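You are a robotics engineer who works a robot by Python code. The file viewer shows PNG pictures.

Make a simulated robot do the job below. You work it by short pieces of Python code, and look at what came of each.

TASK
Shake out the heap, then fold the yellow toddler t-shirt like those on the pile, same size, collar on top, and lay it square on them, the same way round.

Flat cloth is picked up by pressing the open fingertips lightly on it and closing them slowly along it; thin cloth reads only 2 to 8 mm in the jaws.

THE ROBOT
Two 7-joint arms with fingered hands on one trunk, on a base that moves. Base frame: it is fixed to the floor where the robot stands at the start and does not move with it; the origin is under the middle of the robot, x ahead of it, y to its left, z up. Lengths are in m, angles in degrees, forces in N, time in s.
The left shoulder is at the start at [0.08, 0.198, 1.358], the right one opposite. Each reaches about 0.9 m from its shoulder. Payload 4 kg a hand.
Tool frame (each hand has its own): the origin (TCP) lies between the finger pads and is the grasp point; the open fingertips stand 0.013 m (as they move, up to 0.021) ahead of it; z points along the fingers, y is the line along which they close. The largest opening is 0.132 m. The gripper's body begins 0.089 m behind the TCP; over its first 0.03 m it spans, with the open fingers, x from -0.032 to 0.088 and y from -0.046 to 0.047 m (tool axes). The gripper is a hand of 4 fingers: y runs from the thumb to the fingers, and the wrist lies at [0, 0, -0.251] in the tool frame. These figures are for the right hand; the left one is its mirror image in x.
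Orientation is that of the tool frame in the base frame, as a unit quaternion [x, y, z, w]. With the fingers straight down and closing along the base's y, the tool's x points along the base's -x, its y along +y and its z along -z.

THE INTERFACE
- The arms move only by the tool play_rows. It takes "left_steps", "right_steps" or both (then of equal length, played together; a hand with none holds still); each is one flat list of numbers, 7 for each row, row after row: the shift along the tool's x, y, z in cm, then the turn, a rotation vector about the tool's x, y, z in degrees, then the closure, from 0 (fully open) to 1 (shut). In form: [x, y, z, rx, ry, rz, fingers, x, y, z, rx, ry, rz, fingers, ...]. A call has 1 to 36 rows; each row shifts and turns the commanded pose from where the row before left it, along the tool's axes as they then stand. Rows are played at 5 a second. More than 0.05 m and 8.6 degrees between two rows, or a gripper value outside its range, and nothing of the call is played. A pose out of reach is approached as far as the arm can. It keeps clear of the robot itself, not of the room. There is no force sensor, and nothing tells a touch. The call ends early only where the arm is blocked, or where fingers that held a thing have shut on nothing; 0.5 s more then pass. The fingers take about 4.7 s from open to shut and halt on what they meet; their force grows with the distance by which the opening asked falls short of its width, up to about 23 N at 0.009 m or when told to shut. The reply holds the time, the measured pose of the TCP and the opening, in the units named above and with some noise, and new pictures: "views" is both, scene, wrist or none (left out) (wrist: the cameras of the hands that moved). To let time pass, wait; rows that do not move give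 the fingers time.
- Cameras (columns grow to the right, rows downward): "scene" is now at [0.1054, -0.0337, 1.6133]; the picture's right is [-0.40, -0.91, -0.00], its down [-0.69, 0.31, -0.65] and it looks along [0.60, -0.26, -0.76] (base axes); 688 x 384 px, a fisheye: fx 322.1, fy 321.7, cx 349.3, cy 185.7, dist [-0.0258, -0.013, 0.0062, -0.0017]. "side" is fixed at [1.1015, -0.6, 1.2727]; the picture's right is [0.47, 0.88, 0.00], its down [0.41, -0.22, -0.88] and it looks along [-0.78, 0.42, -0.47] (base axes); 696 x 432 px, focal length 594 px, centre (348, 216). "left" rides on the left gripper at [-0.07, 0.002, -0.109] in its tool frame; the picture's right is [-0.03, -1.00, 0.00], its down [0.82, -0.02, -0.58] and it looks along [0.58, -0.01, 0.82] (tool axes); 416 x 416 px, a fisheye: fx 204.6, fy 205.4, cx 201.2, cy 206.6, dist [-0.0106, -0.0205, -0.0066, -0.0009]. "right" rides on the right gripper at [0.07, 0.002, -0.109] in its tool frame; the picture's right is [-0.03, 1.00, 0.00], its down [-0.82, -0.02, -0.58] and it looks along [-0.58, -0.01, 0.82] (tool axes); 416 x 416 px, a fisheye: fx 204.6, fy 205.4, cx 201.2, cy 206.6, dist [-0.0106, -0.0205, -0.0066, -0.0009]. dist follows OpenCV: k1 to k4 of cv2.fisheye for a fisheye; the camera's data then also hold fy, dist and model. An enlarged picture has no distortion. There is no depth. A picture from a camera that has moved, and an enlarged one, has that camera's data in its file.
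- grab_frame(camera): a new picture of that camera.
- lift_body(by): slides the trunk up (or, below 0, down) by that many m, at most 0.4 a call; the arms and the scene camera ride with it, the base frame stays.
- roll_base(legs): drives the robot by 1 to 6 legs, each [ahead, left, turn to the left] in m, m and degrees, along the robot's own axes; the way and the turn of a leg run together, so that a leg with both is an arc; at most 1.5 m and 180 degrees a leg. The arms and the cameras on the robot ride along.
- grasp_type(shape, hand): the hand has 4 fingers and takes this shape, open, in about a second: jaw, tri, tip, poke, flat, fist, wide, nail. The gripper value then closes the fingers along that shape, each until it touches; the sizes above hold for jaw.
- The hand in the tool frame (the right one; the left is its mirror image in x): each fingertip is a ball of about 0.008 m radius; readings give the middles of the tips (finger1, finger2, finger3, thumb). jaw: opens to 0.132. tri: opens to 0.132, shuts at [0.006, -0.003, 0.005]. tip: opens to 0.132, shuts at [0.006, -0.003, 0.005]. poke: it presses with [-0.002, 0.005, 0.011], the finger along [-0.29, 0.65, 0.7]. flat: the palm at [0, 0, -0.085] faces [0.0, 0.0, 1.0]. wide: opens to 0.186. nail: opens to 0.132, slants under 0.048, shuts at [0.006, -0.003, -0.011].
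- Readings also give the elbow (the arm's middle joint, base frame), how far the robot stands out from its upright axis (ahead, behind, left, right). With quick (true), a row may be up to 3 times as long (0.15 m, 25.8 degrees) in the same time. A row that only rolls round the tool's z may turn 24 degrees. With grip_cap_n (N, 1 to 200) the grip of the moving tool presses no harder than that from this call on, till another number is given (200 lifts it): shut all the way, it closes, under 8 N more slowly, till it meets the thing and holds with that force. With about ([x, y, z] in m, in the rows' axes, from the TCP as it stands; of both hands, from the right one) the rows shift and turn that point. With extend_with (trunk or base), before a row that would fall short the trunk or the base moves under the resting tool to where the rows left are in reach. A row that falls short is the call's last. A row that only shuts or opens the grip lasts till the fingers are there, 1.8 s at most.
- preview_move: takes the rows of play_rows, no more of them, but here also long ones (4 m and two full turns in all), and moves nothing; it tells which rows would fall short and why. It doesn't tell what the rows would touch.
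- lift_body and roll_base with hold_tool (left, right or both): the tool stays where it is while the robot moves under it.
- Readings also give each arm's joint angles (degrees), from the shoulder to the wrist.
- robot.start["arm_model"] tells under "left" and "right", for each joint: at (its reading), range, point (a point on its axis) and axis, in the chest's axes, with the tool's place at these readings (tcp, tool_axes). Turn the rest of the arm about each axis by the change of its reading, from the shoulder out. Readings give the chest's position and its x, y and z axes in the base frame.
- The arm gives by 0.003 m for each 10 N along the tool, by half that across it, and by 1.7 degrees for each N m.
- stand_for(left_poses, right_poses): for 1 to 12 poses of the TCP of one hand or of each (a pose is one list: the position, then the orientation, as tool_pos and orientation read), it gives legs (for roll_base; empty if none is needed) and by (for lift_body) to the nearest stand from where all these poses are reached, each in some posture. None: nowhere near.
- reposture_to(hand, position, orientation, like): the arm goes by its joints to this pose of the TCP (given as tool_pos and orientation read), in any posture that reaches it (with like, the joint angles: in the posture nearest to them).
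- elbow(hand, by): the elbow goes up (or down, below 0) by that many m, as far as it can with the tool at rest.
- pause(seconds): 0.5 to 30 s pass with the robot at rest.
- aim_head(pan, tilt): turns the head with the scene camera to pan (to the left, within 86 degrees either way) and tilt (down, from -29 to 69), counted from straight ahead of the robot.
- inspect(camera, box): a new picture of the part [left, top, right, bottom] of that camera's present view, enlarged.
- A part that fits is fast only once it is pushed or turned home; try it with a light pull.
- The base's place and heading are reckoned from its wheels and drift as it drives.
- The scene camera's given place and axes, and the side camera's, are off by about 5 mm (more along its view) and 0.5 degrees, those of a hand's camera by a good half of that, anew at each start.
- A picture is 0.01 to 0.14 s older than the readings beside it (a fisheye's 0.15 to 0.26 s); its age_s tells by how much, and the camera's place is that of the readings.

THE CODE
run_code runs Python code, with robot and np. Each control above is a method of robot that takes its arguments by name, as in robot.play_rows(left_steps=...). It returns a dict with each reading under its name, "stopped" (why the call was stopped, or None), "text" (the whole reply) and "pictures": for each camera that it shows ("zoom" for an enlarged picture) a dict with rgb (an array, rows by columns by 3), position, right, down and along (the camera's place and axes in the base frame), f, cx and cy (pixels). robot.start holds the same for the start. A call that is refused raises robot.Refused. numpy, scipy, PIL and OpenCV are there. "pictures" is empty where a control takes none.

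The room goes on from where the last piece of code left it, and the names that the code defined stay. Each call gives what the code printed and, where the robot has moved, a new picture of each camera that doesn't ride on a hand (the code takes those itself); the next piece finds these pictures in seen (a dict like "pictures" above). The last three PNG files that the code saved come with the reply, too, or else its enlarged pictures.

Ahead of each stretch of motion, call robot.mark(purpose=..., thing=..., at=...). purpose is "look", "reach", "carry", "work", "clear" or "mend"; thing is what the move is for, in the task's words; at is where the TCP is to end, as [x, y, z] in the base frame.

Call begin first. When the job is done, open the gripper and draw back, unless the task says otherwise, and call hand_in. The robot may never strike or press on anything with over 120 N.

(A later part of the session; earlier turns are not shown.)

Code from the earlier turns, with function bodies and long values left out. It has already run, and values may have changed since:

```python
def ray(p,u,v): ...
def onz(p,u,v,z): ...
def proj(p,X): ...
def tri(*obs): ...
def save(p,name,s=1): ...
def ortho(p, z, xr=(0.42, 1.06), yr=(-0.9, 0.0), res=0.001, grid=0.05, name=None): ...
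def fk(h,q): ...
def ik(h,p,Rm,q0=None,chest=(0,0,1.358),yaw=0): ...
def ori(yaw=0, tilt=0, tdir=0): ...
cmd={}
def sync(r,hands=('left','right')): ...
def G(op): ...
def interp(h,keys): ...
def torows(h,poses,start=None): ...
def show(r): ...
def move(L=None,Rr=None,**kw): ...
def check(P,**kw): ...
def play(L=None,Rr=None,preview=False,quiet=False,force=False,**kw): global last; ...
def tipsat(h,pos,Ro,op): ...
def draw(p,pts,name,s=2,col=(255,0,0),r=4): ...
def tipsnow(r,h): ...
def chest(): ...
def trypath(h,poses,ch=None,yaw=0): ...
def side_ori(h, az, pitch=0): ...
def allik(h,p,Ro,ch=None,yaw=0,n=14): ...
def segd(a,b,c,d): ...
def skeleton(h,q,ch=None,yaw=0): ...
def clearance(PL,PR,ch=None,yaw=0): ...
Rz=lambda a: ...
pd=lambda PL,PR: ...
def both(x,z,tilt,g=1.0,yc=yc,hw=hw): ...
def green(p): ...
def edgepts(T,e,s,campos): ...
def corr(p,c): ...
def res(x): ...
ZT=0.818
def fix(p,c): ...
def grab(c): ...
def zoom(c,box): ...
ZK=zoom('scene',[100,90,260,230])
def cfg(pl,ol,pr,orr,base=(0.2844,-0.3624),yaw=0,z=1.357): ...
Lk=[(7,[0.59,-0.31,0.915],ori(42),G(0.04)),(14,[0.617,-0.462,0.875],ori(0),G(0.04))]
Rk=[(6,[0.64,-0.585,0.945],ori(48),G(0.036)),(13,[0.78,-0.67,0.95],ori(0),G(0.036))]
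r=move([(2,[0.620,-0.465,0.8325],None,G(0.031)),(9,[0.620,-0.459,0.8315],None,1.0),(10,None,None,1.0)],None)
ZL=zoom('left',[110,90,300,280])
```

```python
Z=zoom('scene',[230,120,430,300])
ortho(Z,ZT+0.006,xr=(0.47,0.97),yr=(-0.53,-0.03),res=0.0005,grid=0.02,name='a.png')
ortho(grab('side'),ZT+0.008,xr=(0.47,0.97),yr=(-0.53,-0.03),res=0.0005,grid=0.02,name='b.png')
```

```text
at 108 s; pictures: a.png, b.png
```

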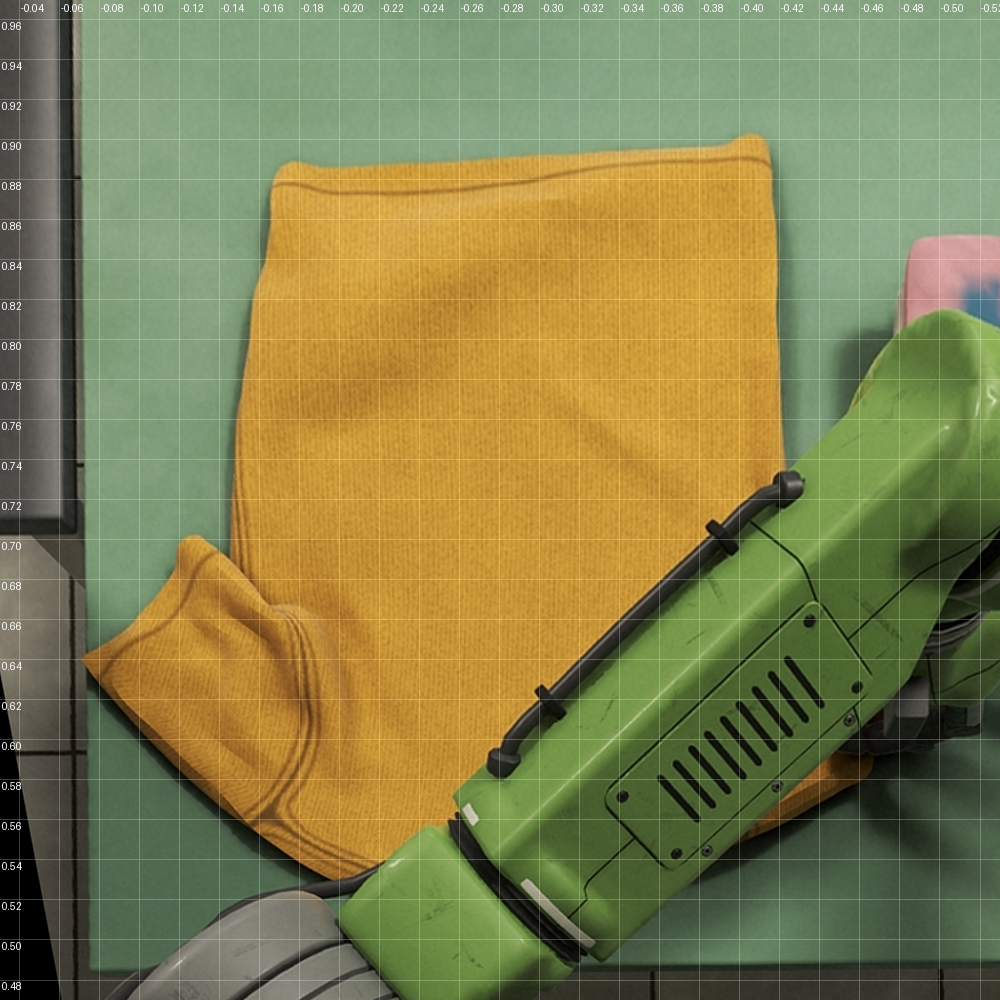

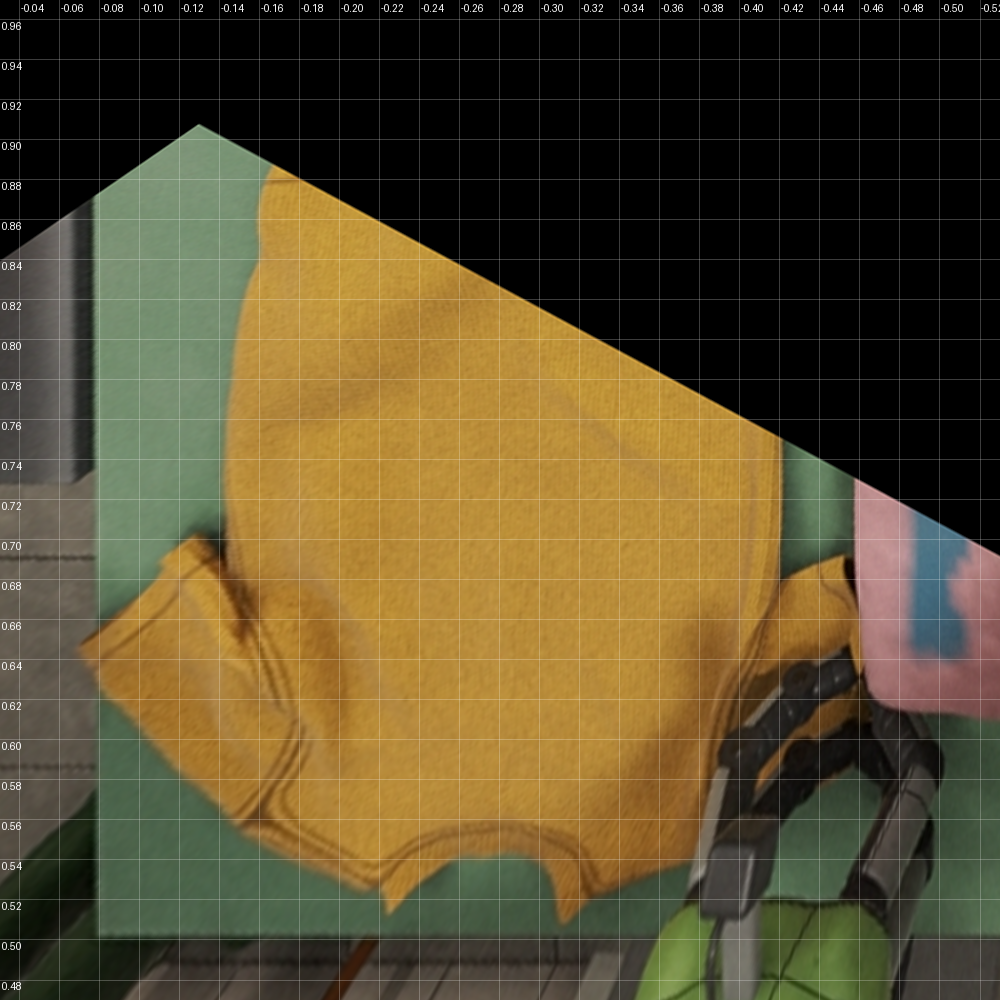

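```python
robot.mark(purpose='work',thing='fold the right side of the yellow t-shirt in',at=[0.62,-0.283,0.848])
Lk=[(3,[0.620,-0.44,0.862]),(7,[0.621,-0.385,0.89]),(11,[0.622,-0.33,0.886],ori(0,6,-40))]
Rk=[(4,[0.81,-0.655,0.945]),(10,[0.866,-0.52,0.925]),(16,[0.866,-0.42,0.872],ori(0),G(0.036))]
clearance(interp('left',Lk),interp('right',Rk))
r=move(Lk,Rk)
ZR=zoom('right',[110,60,300,280])
draw(ZR,tipsat('right',[0.866,-0.413,0.829],ori(0),0.036),'a.png')
ortho(ZR,ZT+0.008,xr=(0.75,0.95),yr=(-0.51,-0.31),res=0.00025,grid=0.01,name='b.png')
save(grab('left'),'c.png',2)
```

```text
ik err 0.0 0.0 q [ -32.  -34.   49.   95.  134.  130. -105.] [-16.  31.   5.  64. 136. 125.  61.] clear [0.05 0.05 0.05 0.06 0.07 0.07 0.08 0.08 0.08 0.09 0.1  0.09 0.08 0.07
 0.06 0.06]
t 112.7 stopped None
left [ 0.6226 -0.3298  0.8862] err [0.6 0.2 0.2] ang 0.3 open 0.0103 tip low z [0.8778 0.8746 0.8757 0.878 ] q [-32.2, -33.1, 46.3, 96.6, 133.2, 131.0, -105.3] elbow [0.348, -0.154, 1.067]
right [ 0.8667 -0.4204  0.8715] err [ 0.7 -0.4 -0.5] ang 0.2 open 0.0367 tip low z [0.8576 0.8582 0.8582 0.8583] q [-15.3, 29.7, 7.5, 63.0, 136.4, 124.7, 61.8] elbow [0.569, -0.502, 1.106]
chest [0.2859, -0.361, 1.3633]
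at 113 s; pictures: scene, side, a.png, b.png, c.png
```

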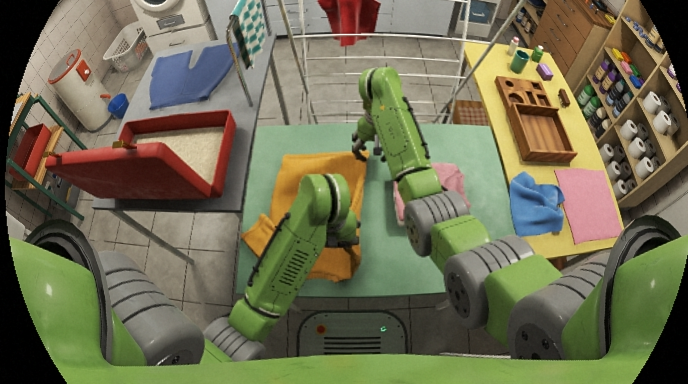

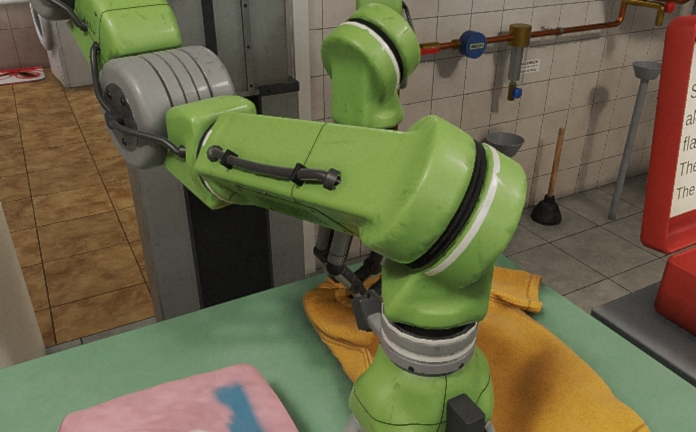

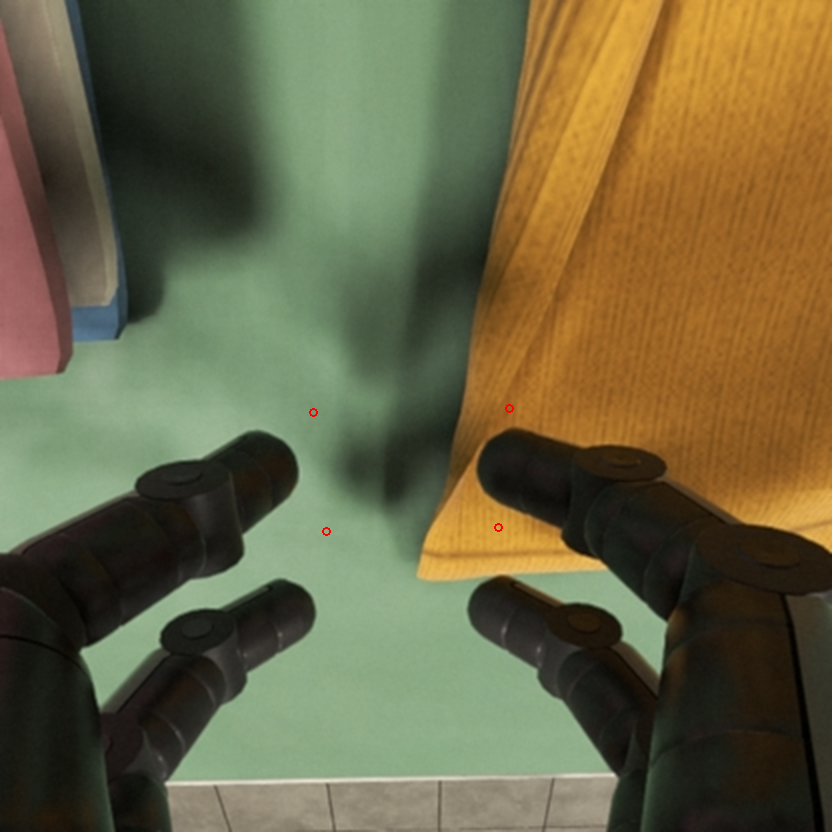

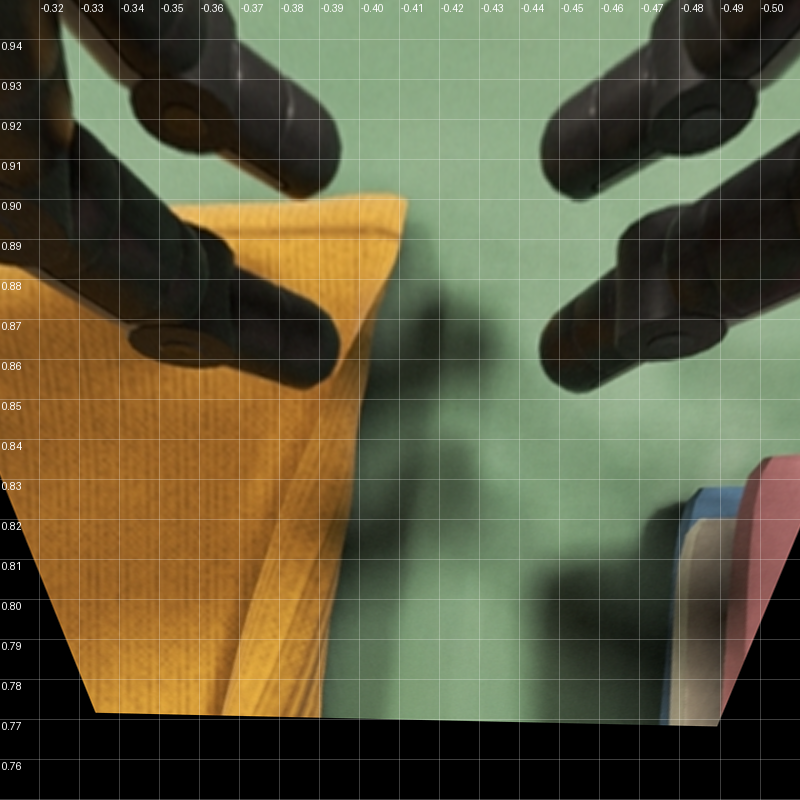

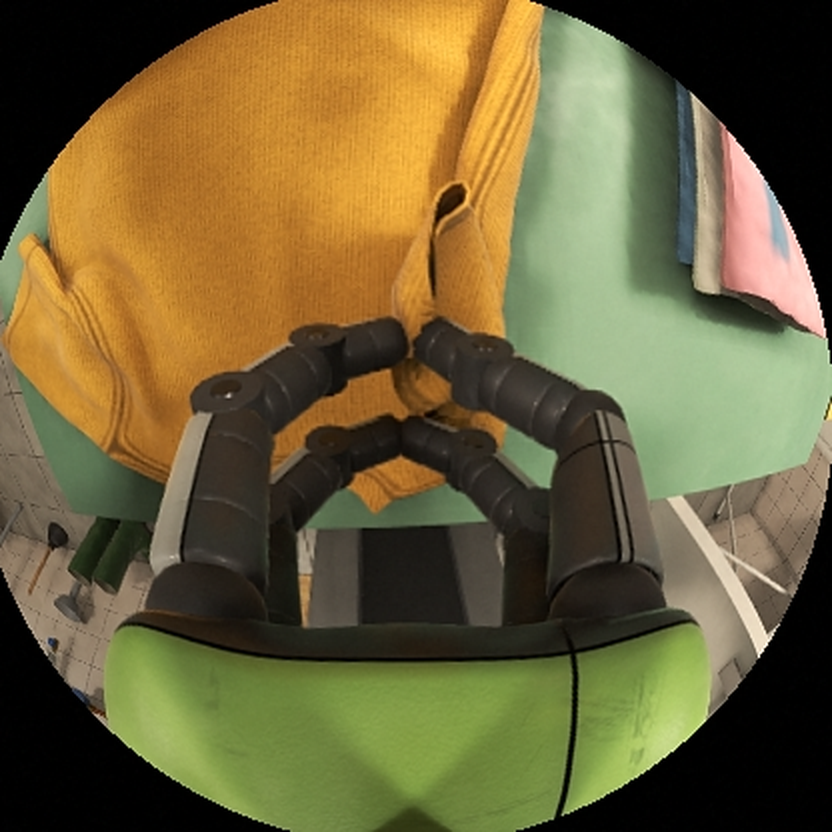

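```python
robot.mark(purpose='reach',thing='right hem corner of the yellow t-shirt',at=[0.868,-0.404,0.831])
r=move(None,[(3,[0.868,-0.406,0.842],ori(0,4,90)),(5,[0.868,-0.404,0.8305],ori(0,4,90))],quiet=True)
ZR=zoom('right',[110,60,300,280]);save(ZR,'a.png',2)
r=move(None,[(2,[0.868,-0.402,0.8315],None,G(0.028)),(8,[0.868,-0.392,0.831],ori(0,2,90),1.0),(9,None,None,1.0)])
print(r['right_fingertips'])
ZR=zoom('right',[110,60,300,280]);save(ZR,'b.png',2)
```

```text
t 116.3 stopped None
left [ 0.6215 -0.3296  0.8868] err [-0.5  0.4  0.8] ang 0.3 open 0.0103 tip low z [0.8784 0.8752 0.8763 0.8786] q [-32.3, -33.2, 46.4, 96.7, 133.1, 131.1, -105.3] elbow [0.347, -0.154, 1.068]
right [ 0.8692 -0.3927  0.8331] err [ 1.2 -0.7  2.1] ang 0.3 open 0.0118 tip low z [0.8236 0.8232 0.8219 0.8225] q [-17.3, 33.9, 1.8, 56.7, 145.3, 111.6, 71.2] elbow [0.574, -0.493, 1.109]
chest [0.2854, -0.361, 1.3633]
[[0.0185, 0.0052, 0.0016], [-0.0183, 0.0066, 0.0022], [-0.0175, -0.0092, 0.003], [0.018, -0.0098, 0.0022]]
at 116 s; pictures: scene, side, a.png, b.png
```

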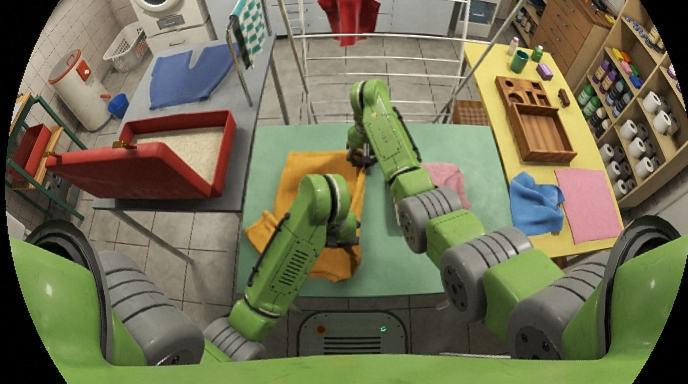

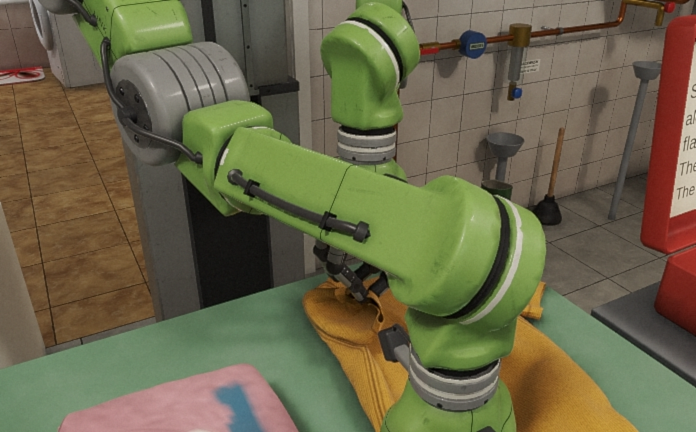

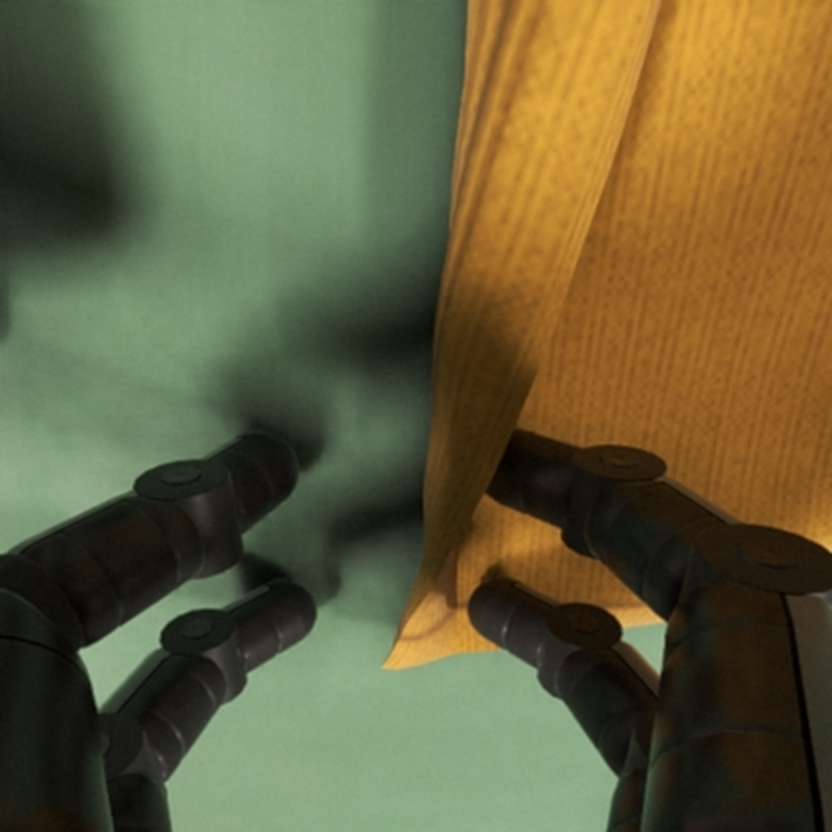

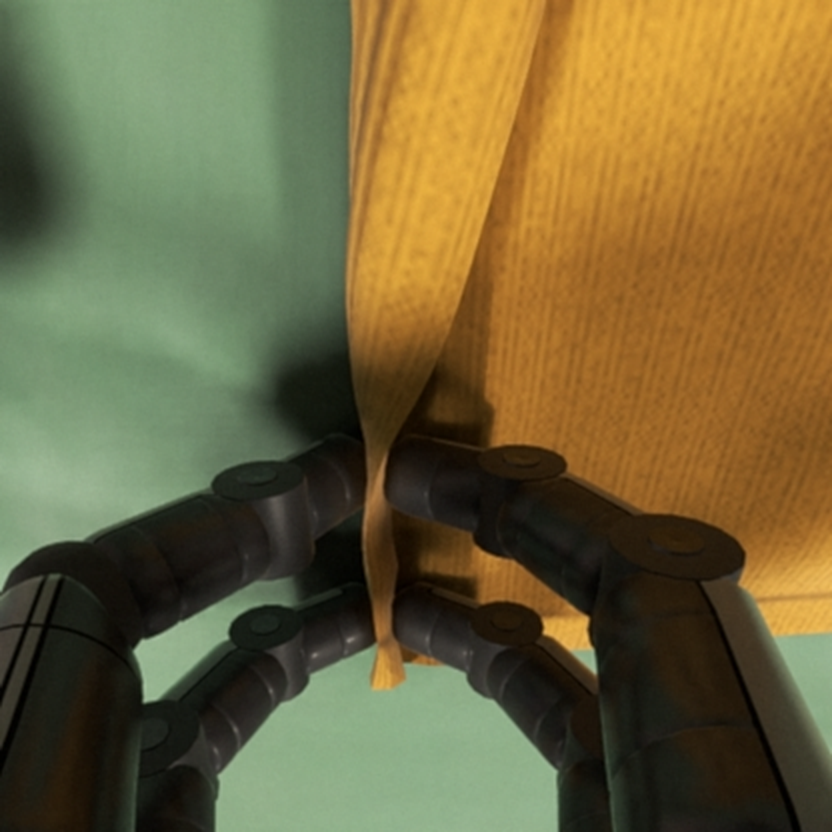

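```python
robot.mark(purpose='work',thing='fold the right side of the yellow t-shirt in',at=[0.867,-0.338,0.843])
Lk=[(4,[0.622,-0.308,0.872]),(8,[0.622,-0.293,0.853],ori(0,0))]
Rk=[(2,[0.868,-0.386,0.845],ori(0)),(5,[0.868,-0.362,0.854]),(8,[0.868,-0.342,0.845])]
clearance(interp('left',Lk),interp('right',Rk))
r=move(Lk,Rk)
Z=zoom('scene',[230,120,430,300])
ortho(Z,ZT+0.008,xr=(0.47,0.97),yr=(-0.53,-0.03),res=0.0005,grid=0.02,name='a.png')
Lx=grab('left');Rx=grab('right')
ortho(Lx,ZT+0.008,xr=(0.47,0.97),yr=(-0.53,-0.03),res=0.0005,grid=0.02,name='b.png')
ortho(Rx,ZT+0.008,xr=(0.47,0.97),yr=(-0.53,-0.03),res=0.0005,grid=0.02,name='c.png')
```

```text
ik err 0.0 0.0 q [ -27.  -32.   45.   91.  132.  131. -111.] [-23.  40.  -0.  51. 144. 110.  77.] clear [0.05 0.05 0.05 0.05 0.04 0.03 0.03 0.02]
t 118.4 stopped None
left [ 0.6221 -0.2926  0.8538] err [0.1 0.4 0.8] ang 0.3 open 0.0103 tip low z [0.8444 0.8438 0.8443 0.8437] q [-26.7, -32.4, 45.1, 91.6, 132.4, 131.0, -111.1] elbow [0.347, -0.156, 1.066]
right [ 0.8686 -0.3424  0.8452] err [ 0.6 -0.4  0.2] ang 0.2 open 0.0117 tip low z [0.8356 0.835  0.8342 0.8344] q [-23.1, 39.1, 0.7, 51.5, 143.9, 111.1, 77.2] elbow [0.585, -0.464, 1.127]
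chest [0.2862, -0.3606, 1.3633]
at 119 s; pictures: scene, side, a.png, b.png, c.png
```

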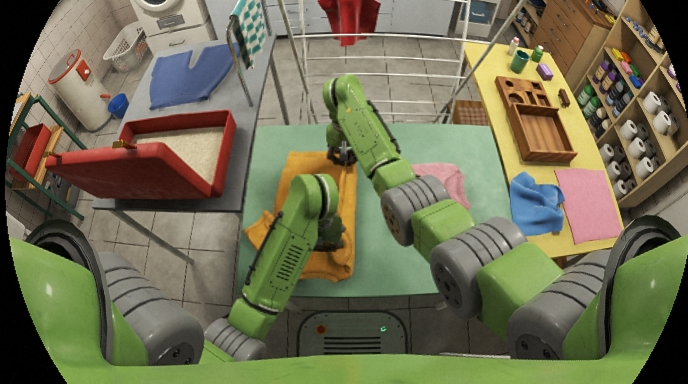

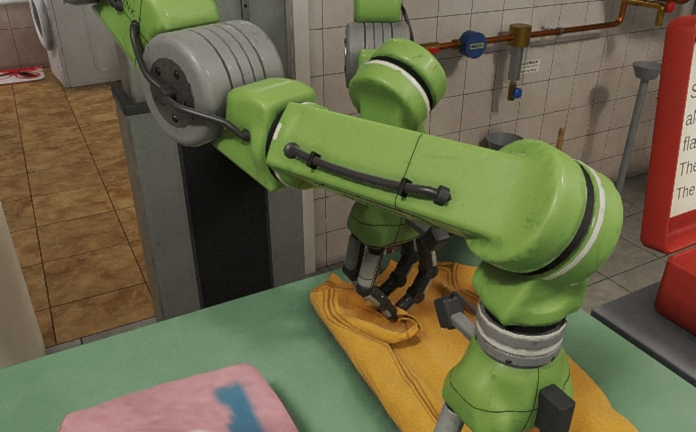

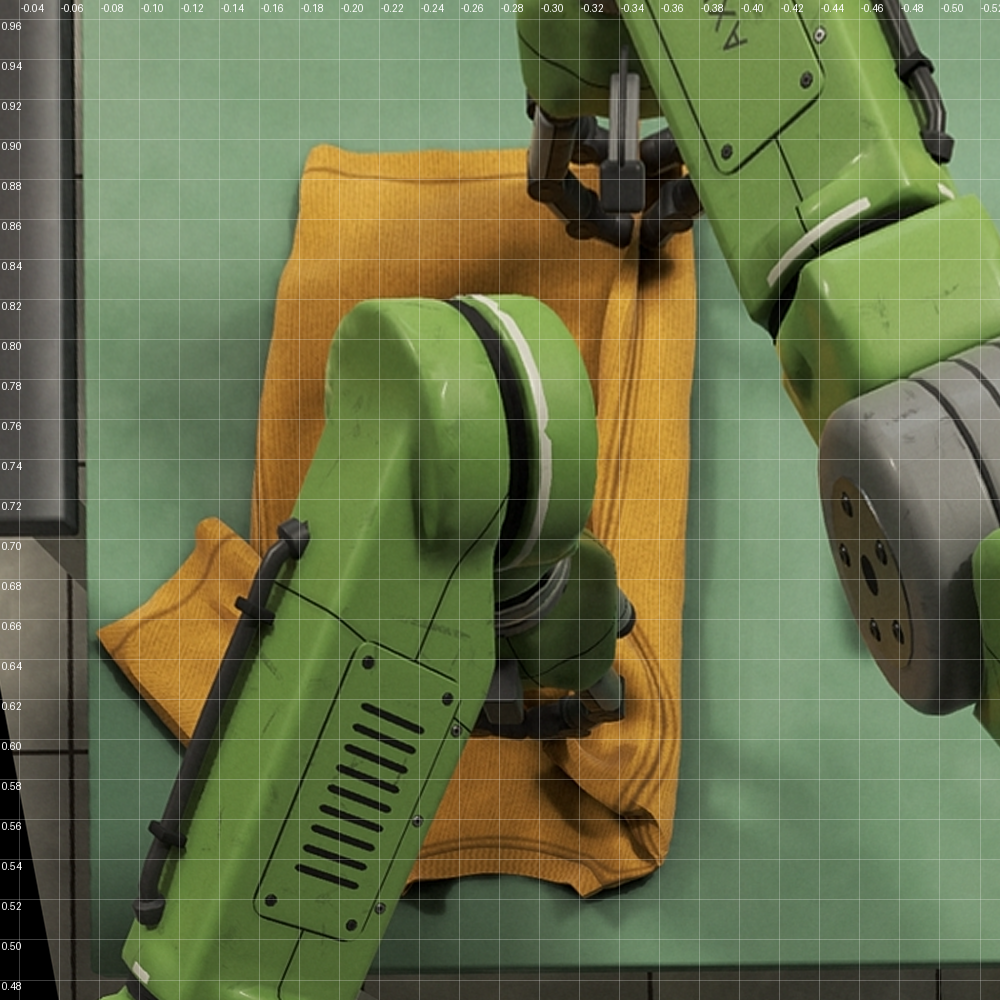

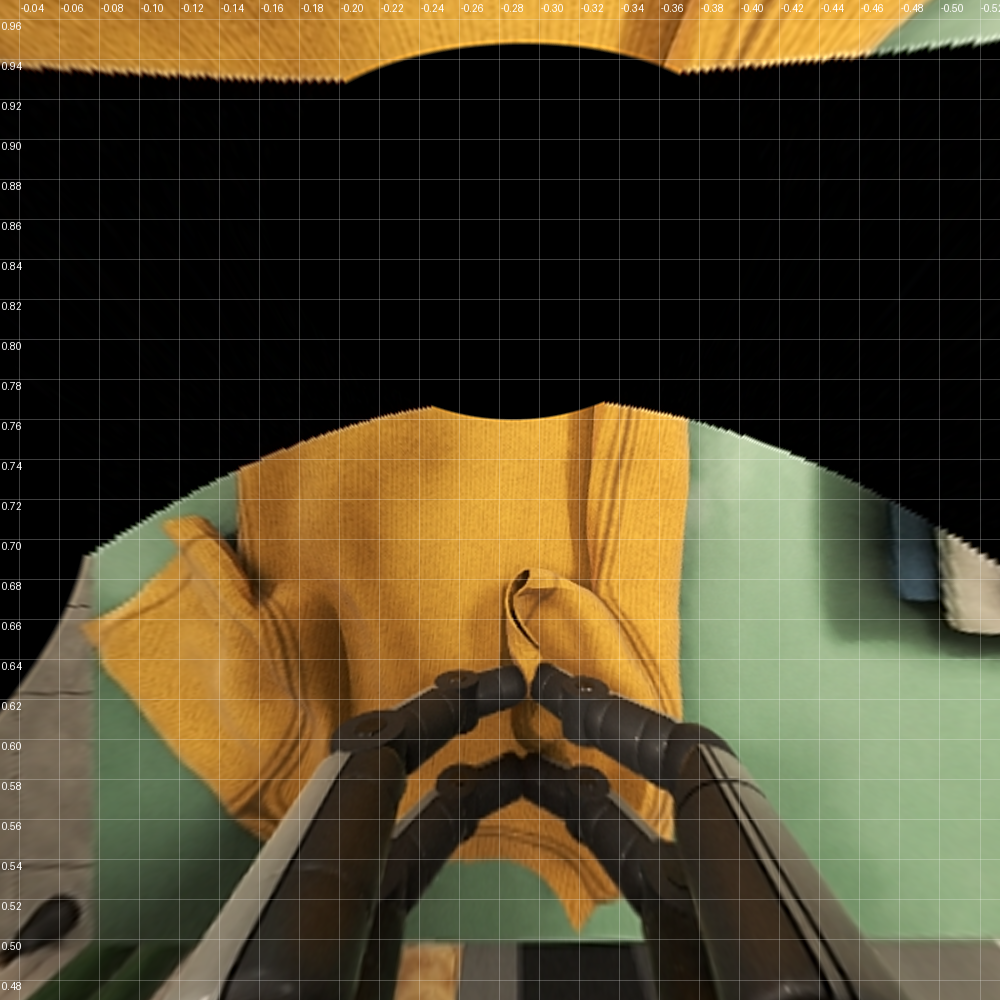

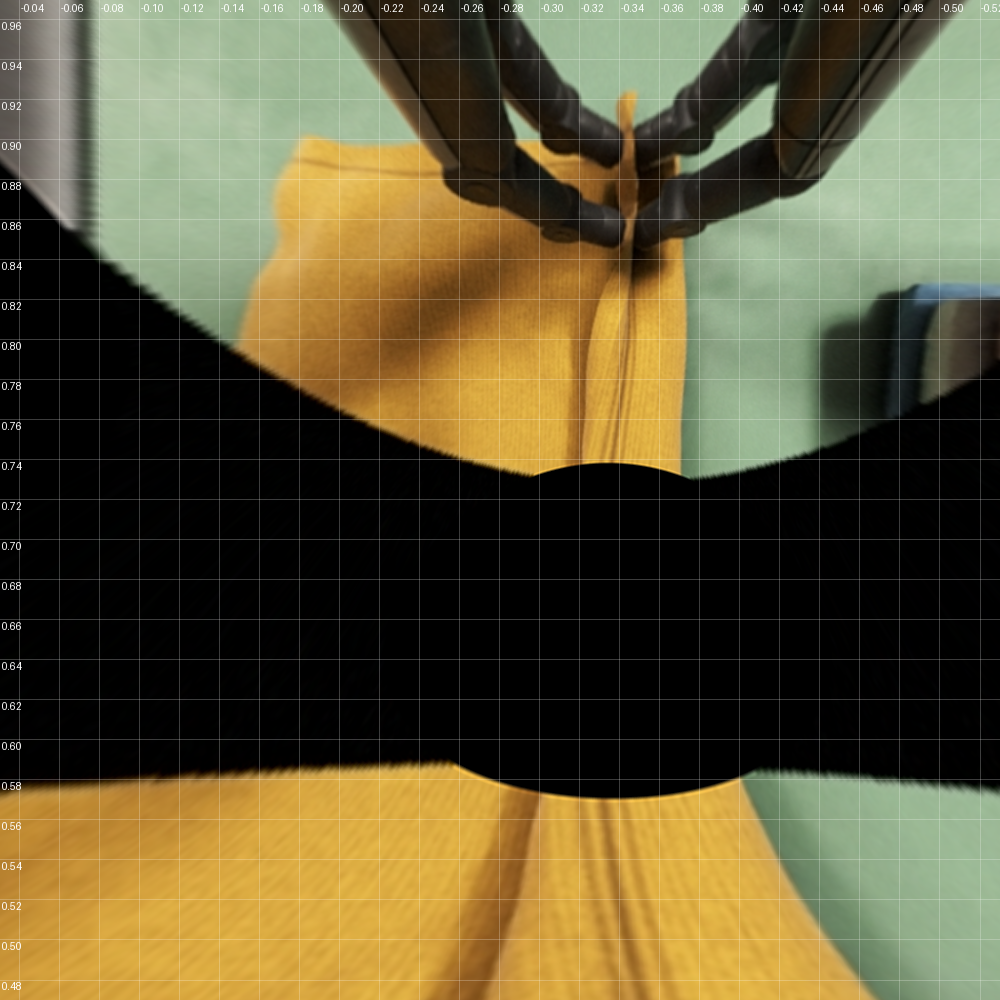

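```python
robot.mark(purpose='clear',thing='let go of the right flap of the yellow t-shirt',at=[0.625,-0.22,0.89])
Lk=[(2,[0.622,-0.285,0.847],None,1.0),(7,[0.622,-0.272,0.848],None,G(0.03)),(10,[0.622,-0.255,0.862],None,G(0.036)),(14,[0.625,-0.20,0.895],None,G(0.04))]
Rk=[(2,[0.868,-0.338,0.843],None,1.0),(7,[0.868,-0.324,0.845],None,G(0.028)),(10,[0.868,-0.31,0.858],None,G(0.032)),(14,[0.862,-0.29,0.89],None,G(0.036))]
clearance(interp('left',Lk),interp('right',Rk))
r=move(Lk,Rk)
Z=zoom('scene',[230,120,430,300])
ortho(Z,ZT+0.008,xr=(0.47,0.97),yr=(-0.53,-0.03),res=0.0005,grid=0.02,name='a.png')
Lx=grab('left');Rx=grab('right');save(Lx,'b.png',2);save(Rx,'c.png',2)
```

```text
ik err 0.0 0.0 q [  -8.  -42.   56.   94.  127.  139. -135.] [-28.  42.   3.  51. 140. 118.  79.] clear [0.03 0.03 0.03 0.03 0.03 0.03 0.03 0.03 0.04 0.04 0.04 0.05 0.06 0.07]
t 122.3 stopped None
left [ 0.625  -0.1995  0.8948] err [ 0.   0.5 -0.2] ang 0.4 open 0.0382 tip low z [0.8812 0.8812 0.8818 0.8814] q [-8.0, -42.5, 56.6, 94.2, 126.8, 139.1, -135.5] elbow [0.326, -0.159, 1.086]
right [ 0.8629 -0.2903  0.8906] err [ 0.9 -0.3  0.6] ang 0.2 open 0.0348 tip low z [0.8768 0.8769 0.8763 0.8778] q [-28.2, 41.9, 3.5, 50.9, 140.1, 118.3, 78.5] elbow [0.59, -0.437, 1.146]
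chest [0.2861, -0.3603, 1.3633]
at 122 s; pictures: scene, side, a.png, b.png, c.png
```

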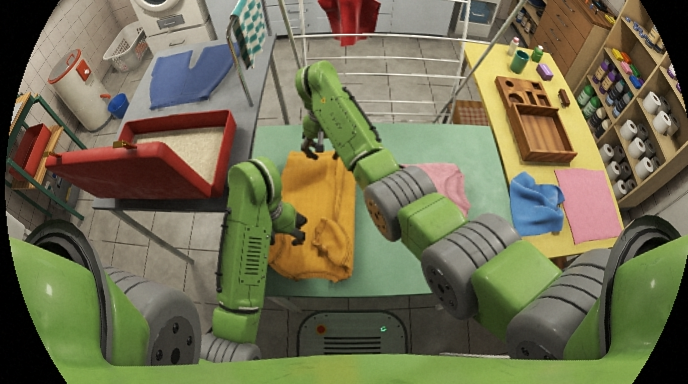

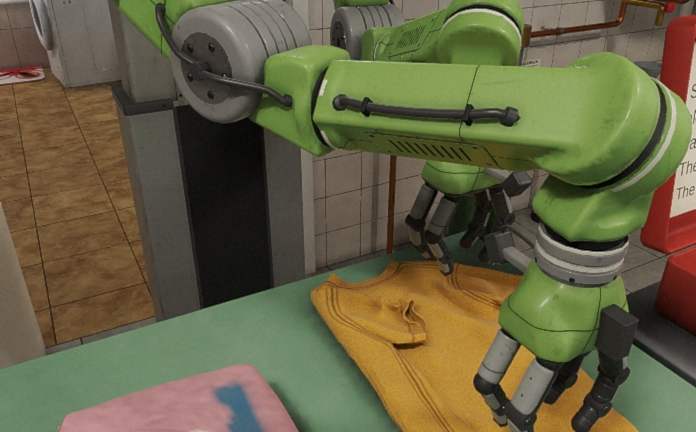

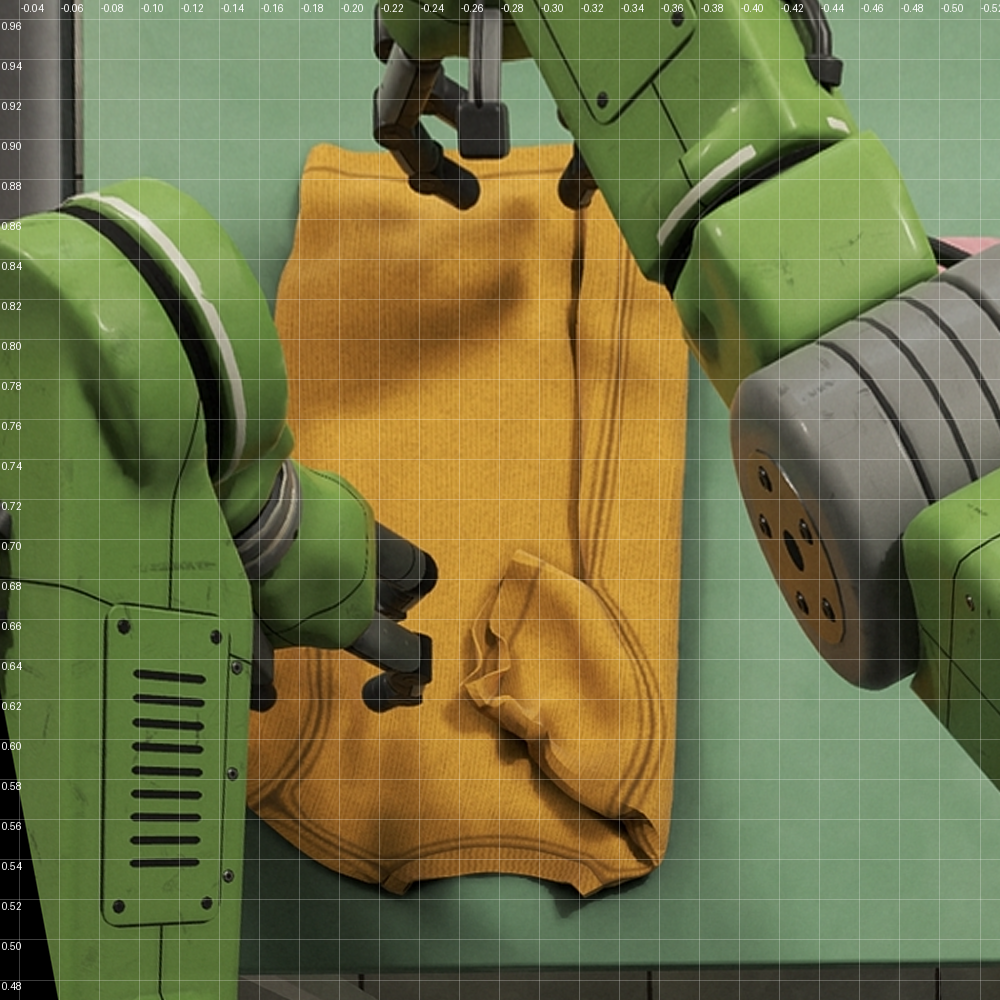

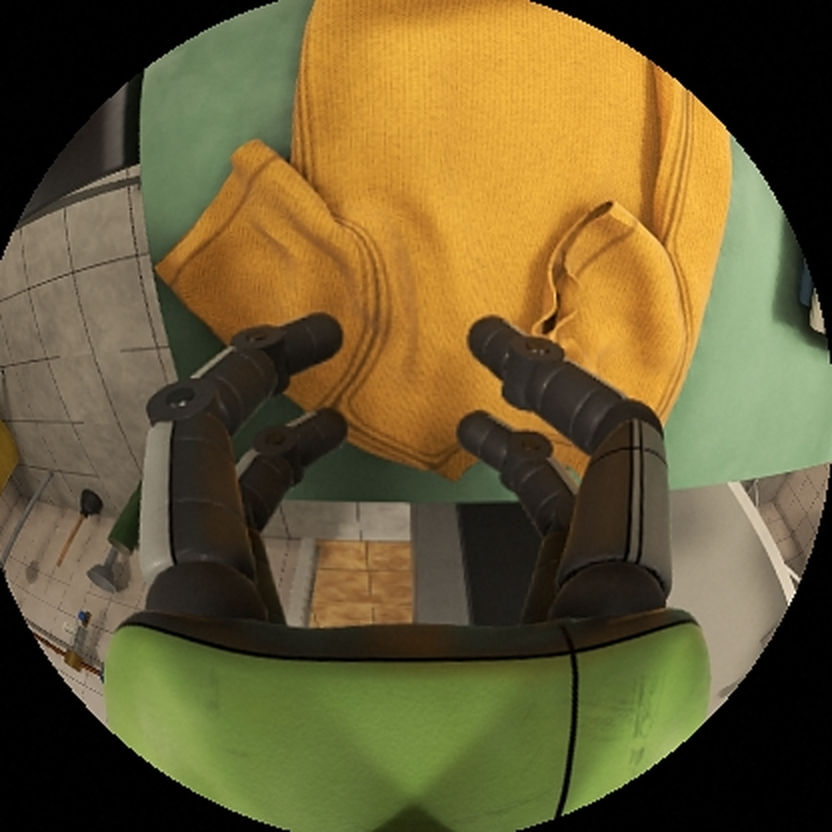

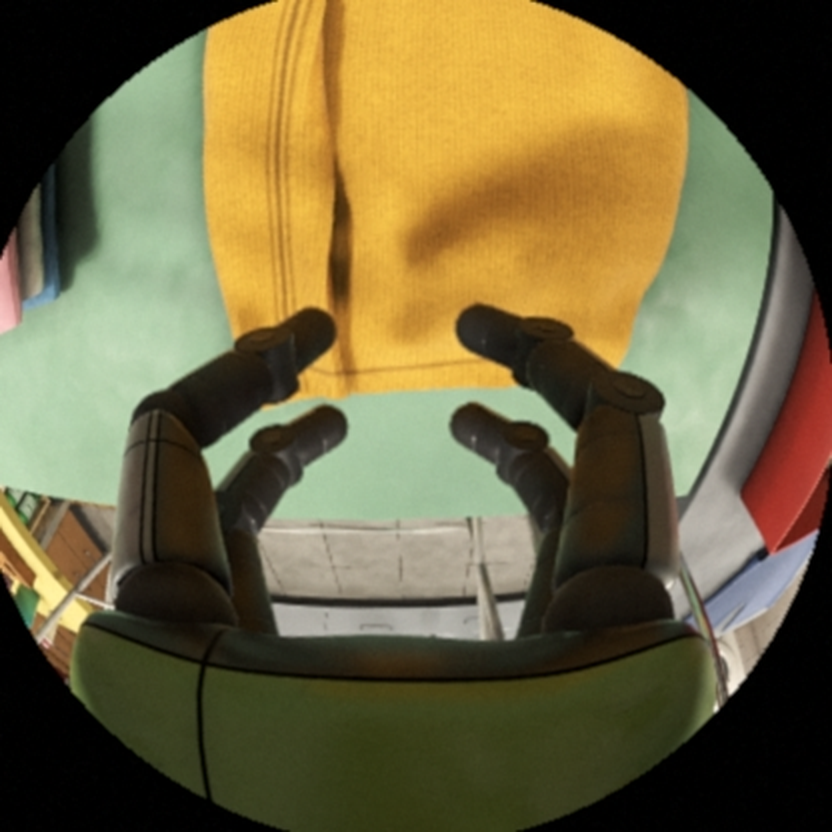

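```python
def cfg(pl,ol,pr,orr,base=(0.2844,-0.3624),yaw=0,z=1.36,nm=''):
    ch=(base[0],base[1],z)
    best=[]
    for h,p,o,q0s in(('left',pl,ol,([0,-30,50,90,130,130,-110],[0,-30,50,90,130,130,0])),('right',pr,orr,([-20,0,50,50,140,120,60],[-20,0,50,50,140,120,-40]))):
        best.append(min((ik(h,p,o.as_matrix(),q0,chest=ch,yaw=yaw) for q0 in q0s),key=lambda a:a[1]))
    (ql,el),(qr,er)=best
    cl=min(segd(a[0],a[1],b[0],b[1])-a[2]-b[2] for a in skeleton('left',ql,ch,yaw) for b in skeleton('right',qr,ch,yaw))
    print(nm,'err',round(el,2),round(er,2),ql.round(0),qr.round(0),'clear',round(cl,3))
for kw in (dict(base=(0.354,-0.365)),dict(base=(0.325,-0.365),z=1.31)):
    print(kw)
    cfg([0.653,-0.10,0.831],ori(0),[0.864,-0.185,0.831],ori(0,4,-90),nm='grip',**kw)
    cfg([0.632,-0.285,0.855],ori(0,22,-25),[0.864,-0.255,0.843],ori(0),nm='end',**kw)
    cfg([0.55,-0.21,0.833],ori(90,9,-90),[0.55,-0.342,0.833],ori(90,9,90),nm='half0',**kw)
    cfg([0.69,-0.22,0.96],ori(90,9,-90),[0.69,-0.35,0.96],ori(90,9,90),nm='half1',**kw)
    cfg([0.87,-0.23,0.85],ori(90,9,-90),[0.87,-0.36,0.85],ori(90,9,90),nm='half2',**kw)
    cfg([0.83,-0.215,0.84],ori(180,18,-90),[0.83,-0.37,0.84],ori(0,18,90),nm='side',**kw)
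```

```text
{'base': (0.354, -0.365)}
grip err 0.0 0.05 [  17.  -46.   48.   95.  138.  121. -148.] [-42.  64. -12.  19. 151.  88. 108.] clear 0.054
end err 0.0 0.0 [-35. -59.  40. 114. 151.  86. -80.] [-35.  24.  29.  36. 145. 108.  91.] clear 0.076
half0 err 0.0 0.0 [ -2. -62.  37. 116. 154. 110. -33.] [-57. -50.  51.  96. 151. 107.  23.] clear 0.053
half1 err 0.0 0.0 [ -3. -55.  79.  89. 131. 146. -52.] [-34. -36.  69.  84. 130. 146. -21.] clear 0.051
half2 err 0.0 0.0 [ -3.  -0.  39.  61. 146. 123. -38.] [-20.   5.  42.  50. 151. 113. -16.] clear 0.051
side err 0.0 0.0 [  4.  -6.  34.  72. 154. 126.  45.] [-16.  -8.  45.  59. 161. 111.  71.] clear 0.094
{'base': (0.325, -0.365), 'z': 1.31}
grip err 0.0 0.08 [  15.  -46.   60.   91.  131.  133. -154.] [-41.  69. -12.  19. 149.  94. 103.] clear 0.054
end err 0.0 0.0 [-29. -52.  37. 121. 147. 102. -93.] [-34.  30.  30.  34. 142. 115.  86.] clear 0.065
half0 err 0.0 0.0 [ -2. -62.  47. 116. 145. 125. -40.] [-51. -51.  59.  96. 145. 119.  11.] clear 0.053
half1 err 0.0 0.0 [ -3. -50.  88.  81. 116. 164. -67.] [-31. -36.  84.  71. 125. 152. -29.] clear 0.051
half2 err 0.0 0.0 [ -3.   5.  42.  57. 142. 131. -42.] [-19.  10.  44.  47. 147. 121. -21.] clear 0.051
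side err 0.0 0.0 [  4.  -1.  37.  70. 148. 136.  40.] [-15.  -3.  49.  56. 157. 119.  67.] clear 0.094
at 122 s; pictures: none, as the robot has not moved
```

```python
robot.mark(purpose='reach',thing='left sleeve and left hem corner of the yellow t-shirt',at=[0.653,-0.10,0.831])
r=robot.roll_base(legs=[[0.072,-0.004,0]],hold_tool='both');last=r
print(r['text']);sync(r)
```

```text
clock: 124.6
left_tool_pos: [0.6238, -0.199, 0.8957]
left_orientation: [0.002, 1.0, 0.0, -0.002]
left_opening: 0.0382
left_shape: jaw
left_fingertips: [[-0.0184, 0.0272, 0.0054], [0.0178, 0.028, 0.0057], [0.0178, -0.0279, 0.0052], [-0.0191, -0.0266, 0.0053]]
left_joint angles: [-9.7, -55.3, 52.1, 109.2, 129.8, 134.7, -130.7]
left_elbow: [0.325, -0.149, 1.098]
right_tool_pos: [0.8617, -0.2898, 0.8905]
right_orientation: [0.001, 1.0, 0.001, 0.001]
right_opening: 0.035
right_shape: jaw
right_fingertips: [[0.0173, 0.0259, 0.0058], [-0.0179, 0.0259, 0.0058], [-0.0174, -0.0261, 0.0063], [0.0184, -0.0267, 0.0047]]
right_joint angles: [-32.5, 24.7, 12.4, 67.8, 131.6, 132.2, 74.2]
right_elbow: [0.604, -0.455, 1.099]
trunk travel left (down, up): [-0.773, 0.067]
robot x, y, heading: [0.356, -0.3637, 0.1]
stands out: [0.56, 0.28, 0.28, 0.29]
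chest position: [0.356, -0.364, 1.3633]
chest axes: [[1.0, 0.0009, -0.0006], [-0.0009, 1.0, -0.0008], [0.0006, 0.0008, 1.0]]
head pan, tilt: [0.1, 62.0]
at 125 s; pictures: scene, side
```

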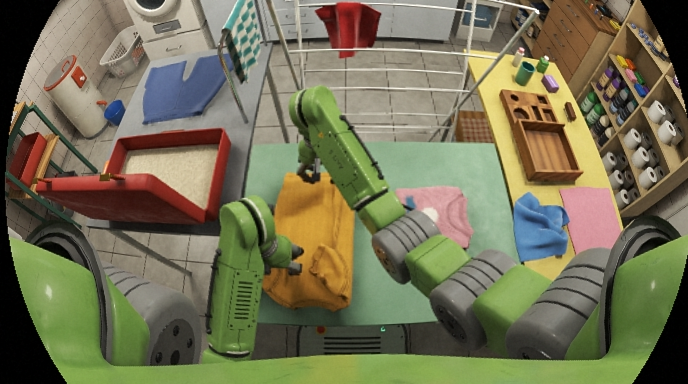

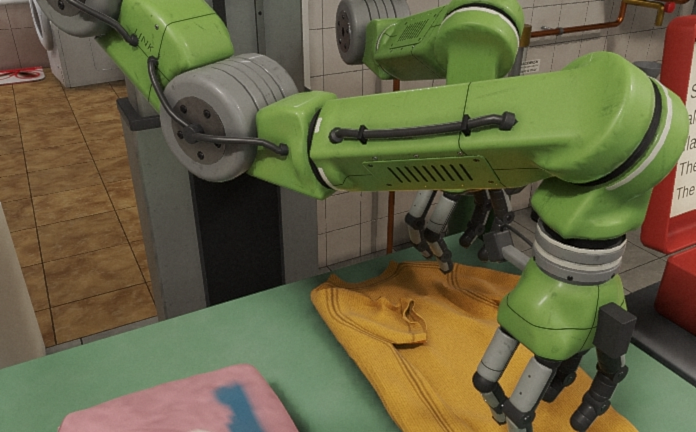

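```python
Lk=[(6,[0.65,-0.108,0.872],ori(0),G(0.04))]
Rk=[(6,[0.86,-0.187,0.872],ori(0),G(0.04))]
clearance(interp('left',Lk),interp('right',Rk))
r=move(Lk,Rk)
ZL=zoom('left',[100,70,310,280]);ZR=zoom('right',[100,50,310,280])
ortho(ZL,ZT+0.008,xr=(0.53,0.75),yr=(-0.24,-0.02),res=0.00025,grid=0.01,name='a.png')
ortho(ZR,ZT+0.008,xr=(0.73,0.95),yr=(-0.32,-0.10),res=0.00025,grid=0.01,name='b.png')
draw(ZR,tipsat('right',[0.86,-0.183,0.829],ori(0),0.04),'c.png')
```

```text
ik err 0.0 0.0 q [  15.  -50.   53.  100.  133.  129. -152.] [-41.  44.   0.  48. 143. 112.  95.] clear [0.08 0.07 0.07 0.06 0.06 0.06]
clock: 126.4
left_tool_pos: [0.6378, -0.151, 0.8836]
left_orientation: [0.002, 1.0, 0.0, -0.002]
left_opening: 0.0384
left_shape: jaw
left_fingertips: [[-0.0184, 0.0272, 0.0054], [0.0178, 0.028, 0.0057], [0.0178, -0.0279, 0.0052], [-0.0191, -0.0266, 0.0053]]
left_joint angles: [4.5, -47.2, 43.4, 111.6, 127.3, 138.2, -147.3]
left_elbow: [0.337, -0.175, 1.076]
right_tool_pos: [0.8608, -0.2363, 0.8808]
right_orientation: [0.002, 1.0, 0.002, 0.001]
right_opening: 0.0384
right_shape: jaw
right_fingertips: [[0.0182, 0.0265, 0.0053], [-0.0174, 0.0283, 0.0067], [-0.0175, -0.0268, 0.0061], [0.018, -0.0287, 0.0053]]
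right_joint angles: [-37.4, 31.1, 11.5, 56.9, 137.2, 123.4, 84.8]
right_elbow: [0.616, -0.424, 1.118]
left joints allow a turn about the tool's z of: [30.0, -330.0]
right joints allow a turn about the tool's z of: [80.0, -260.0]
trunk travel left (down, up): [-0.77, 0.07]
robot x, y, heading: [0.356, -0.3637, 0.1]
stands out: [0.56, 0.28, 0.28, 0.29]
chest position: [0.3567, -0.3644, 1.3603]
chest axes: [[1.0, 0.0008, -0.0012], [-0.0008, 1.0, -0.0005], [0.0012, 0.0005, 1.0]]
head pan, tilt: [0.1, 62.0]
stopped in row 5 (left hand): the arm was blocked (arm near the robot's body); the commanded pose is now the measured one
t 126.4 stopped stopped in row 5 (left hand): the arm was blocked (arm near the robot's body); the commanded pose is now the measured one
left [ 0.6378 -0.151   0.8836] err [-12.2 -43.   11.6] ang 0.3 open 0.0384 tip low z [0.8701 0.87   0.8705 0.8702] q [4.5, -47.2, 43.4, 111.6, 127.3, 138.2, -147.3] elbow [0.337, -0.175, 1.076]
right [ 0.8608 -0.2363  0.8808] err [  0.8 -49.3   8.8] ang 0.3 open 0.0384 tip low z [0.8676 0.8662 0.8666 0.8673] q [-37.4, 31.1, 11.5, 56.9, 137.2, 123.4, 84.8] elbow [0.616, -0.424, 1.118]
chest [0.3567, -0.3644, 1.3603]
Traceback (most recent call last):
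  File "code69", line 5, in <module>
    r=move(Lk,Rk)
  File "code12", line 51, in move
    return play(interp('left',L) if L else None,interp('right',Rr) if Rr else None,**kw)
  File "code13", line 26, in play
    print(r['text']);show(r);sync(r,list(P));raise RuntimeError('ended early')
                                             ^^^^^^^^^^^^^^^^^^^^^^^^^^^^^^^^^
RuntimeError: ended early
at 126 s; pictures: scene, side
```

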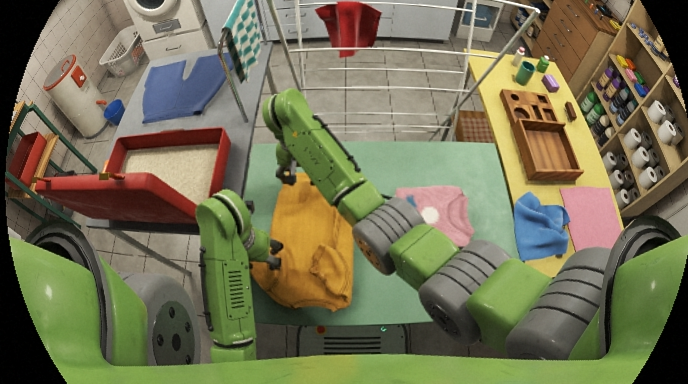

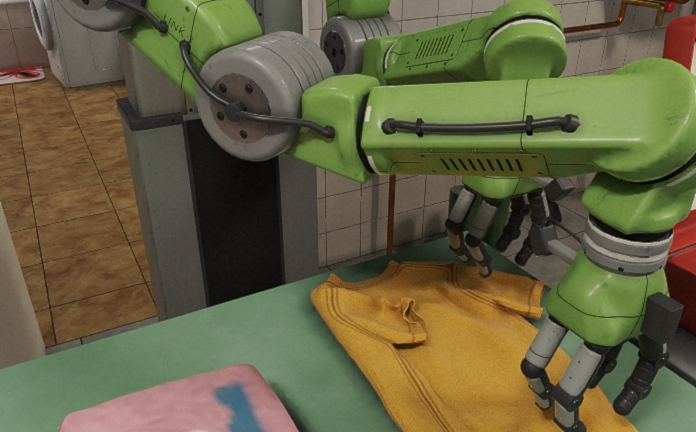

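```python
robot.mark(purpose='mend',thing='left elbow, to reach the left sleeve',at=list(cmd['left'][0]))
r=robot.elbow(hand='left',by=-0.03);last=r;show(r);sync(r)
move([(4,[0.65,-0.108,0.868],ori(0),G(0.04))],[(4,[0.86,-0.187,0.87],ori(0),G(0.04))],preview=True)
```

```text
t 127.2 stopped None
left [ 0.6383 -0.1506  0.8834] err [ 0.5  0.4 -0.2] ang 0.1 open 0.0384 tip low z [0.8699 0.8697 0.8703 0.8701] q [4.6, -40.5, 33.4, 118.5, 122.0, 145.4, -152.8] elbow [0.341, -0.175, 1.0579]
right [ 0.8611 -0.2358  0.8802] err [ 0.3  0.5 -0.6] ang 0.2 open 0.0384 tip low z [0.867  0.8656 0.866  0.8668] q [-37.4, 28.4, 18.5, 52.0, 137.7, 122.5, 85.3] elbow [0.616, -0.424, 1.121]
chest [0.3571, -0.3639, 1.3563]
left max step 1.17 0.09
right max step 1.25 0.04
every row is in reach
left fingertips at the last pose, as now bent (base frame): [[0.668, -0.08, 0.863], [0.632, -0.08, 0.862], [0.632, -0.136, 0.863], [0.669, -0.135, 0.863]]
right fingertips at the last pose, as now bent (base frame): [[0.842, -0.16, 0.865], [0.878, -0.159, 0.864], [0.878, -0.214, 0.864], [0.842, -0.215, 0.865]]
at 127 s; pictures: scene, side
```

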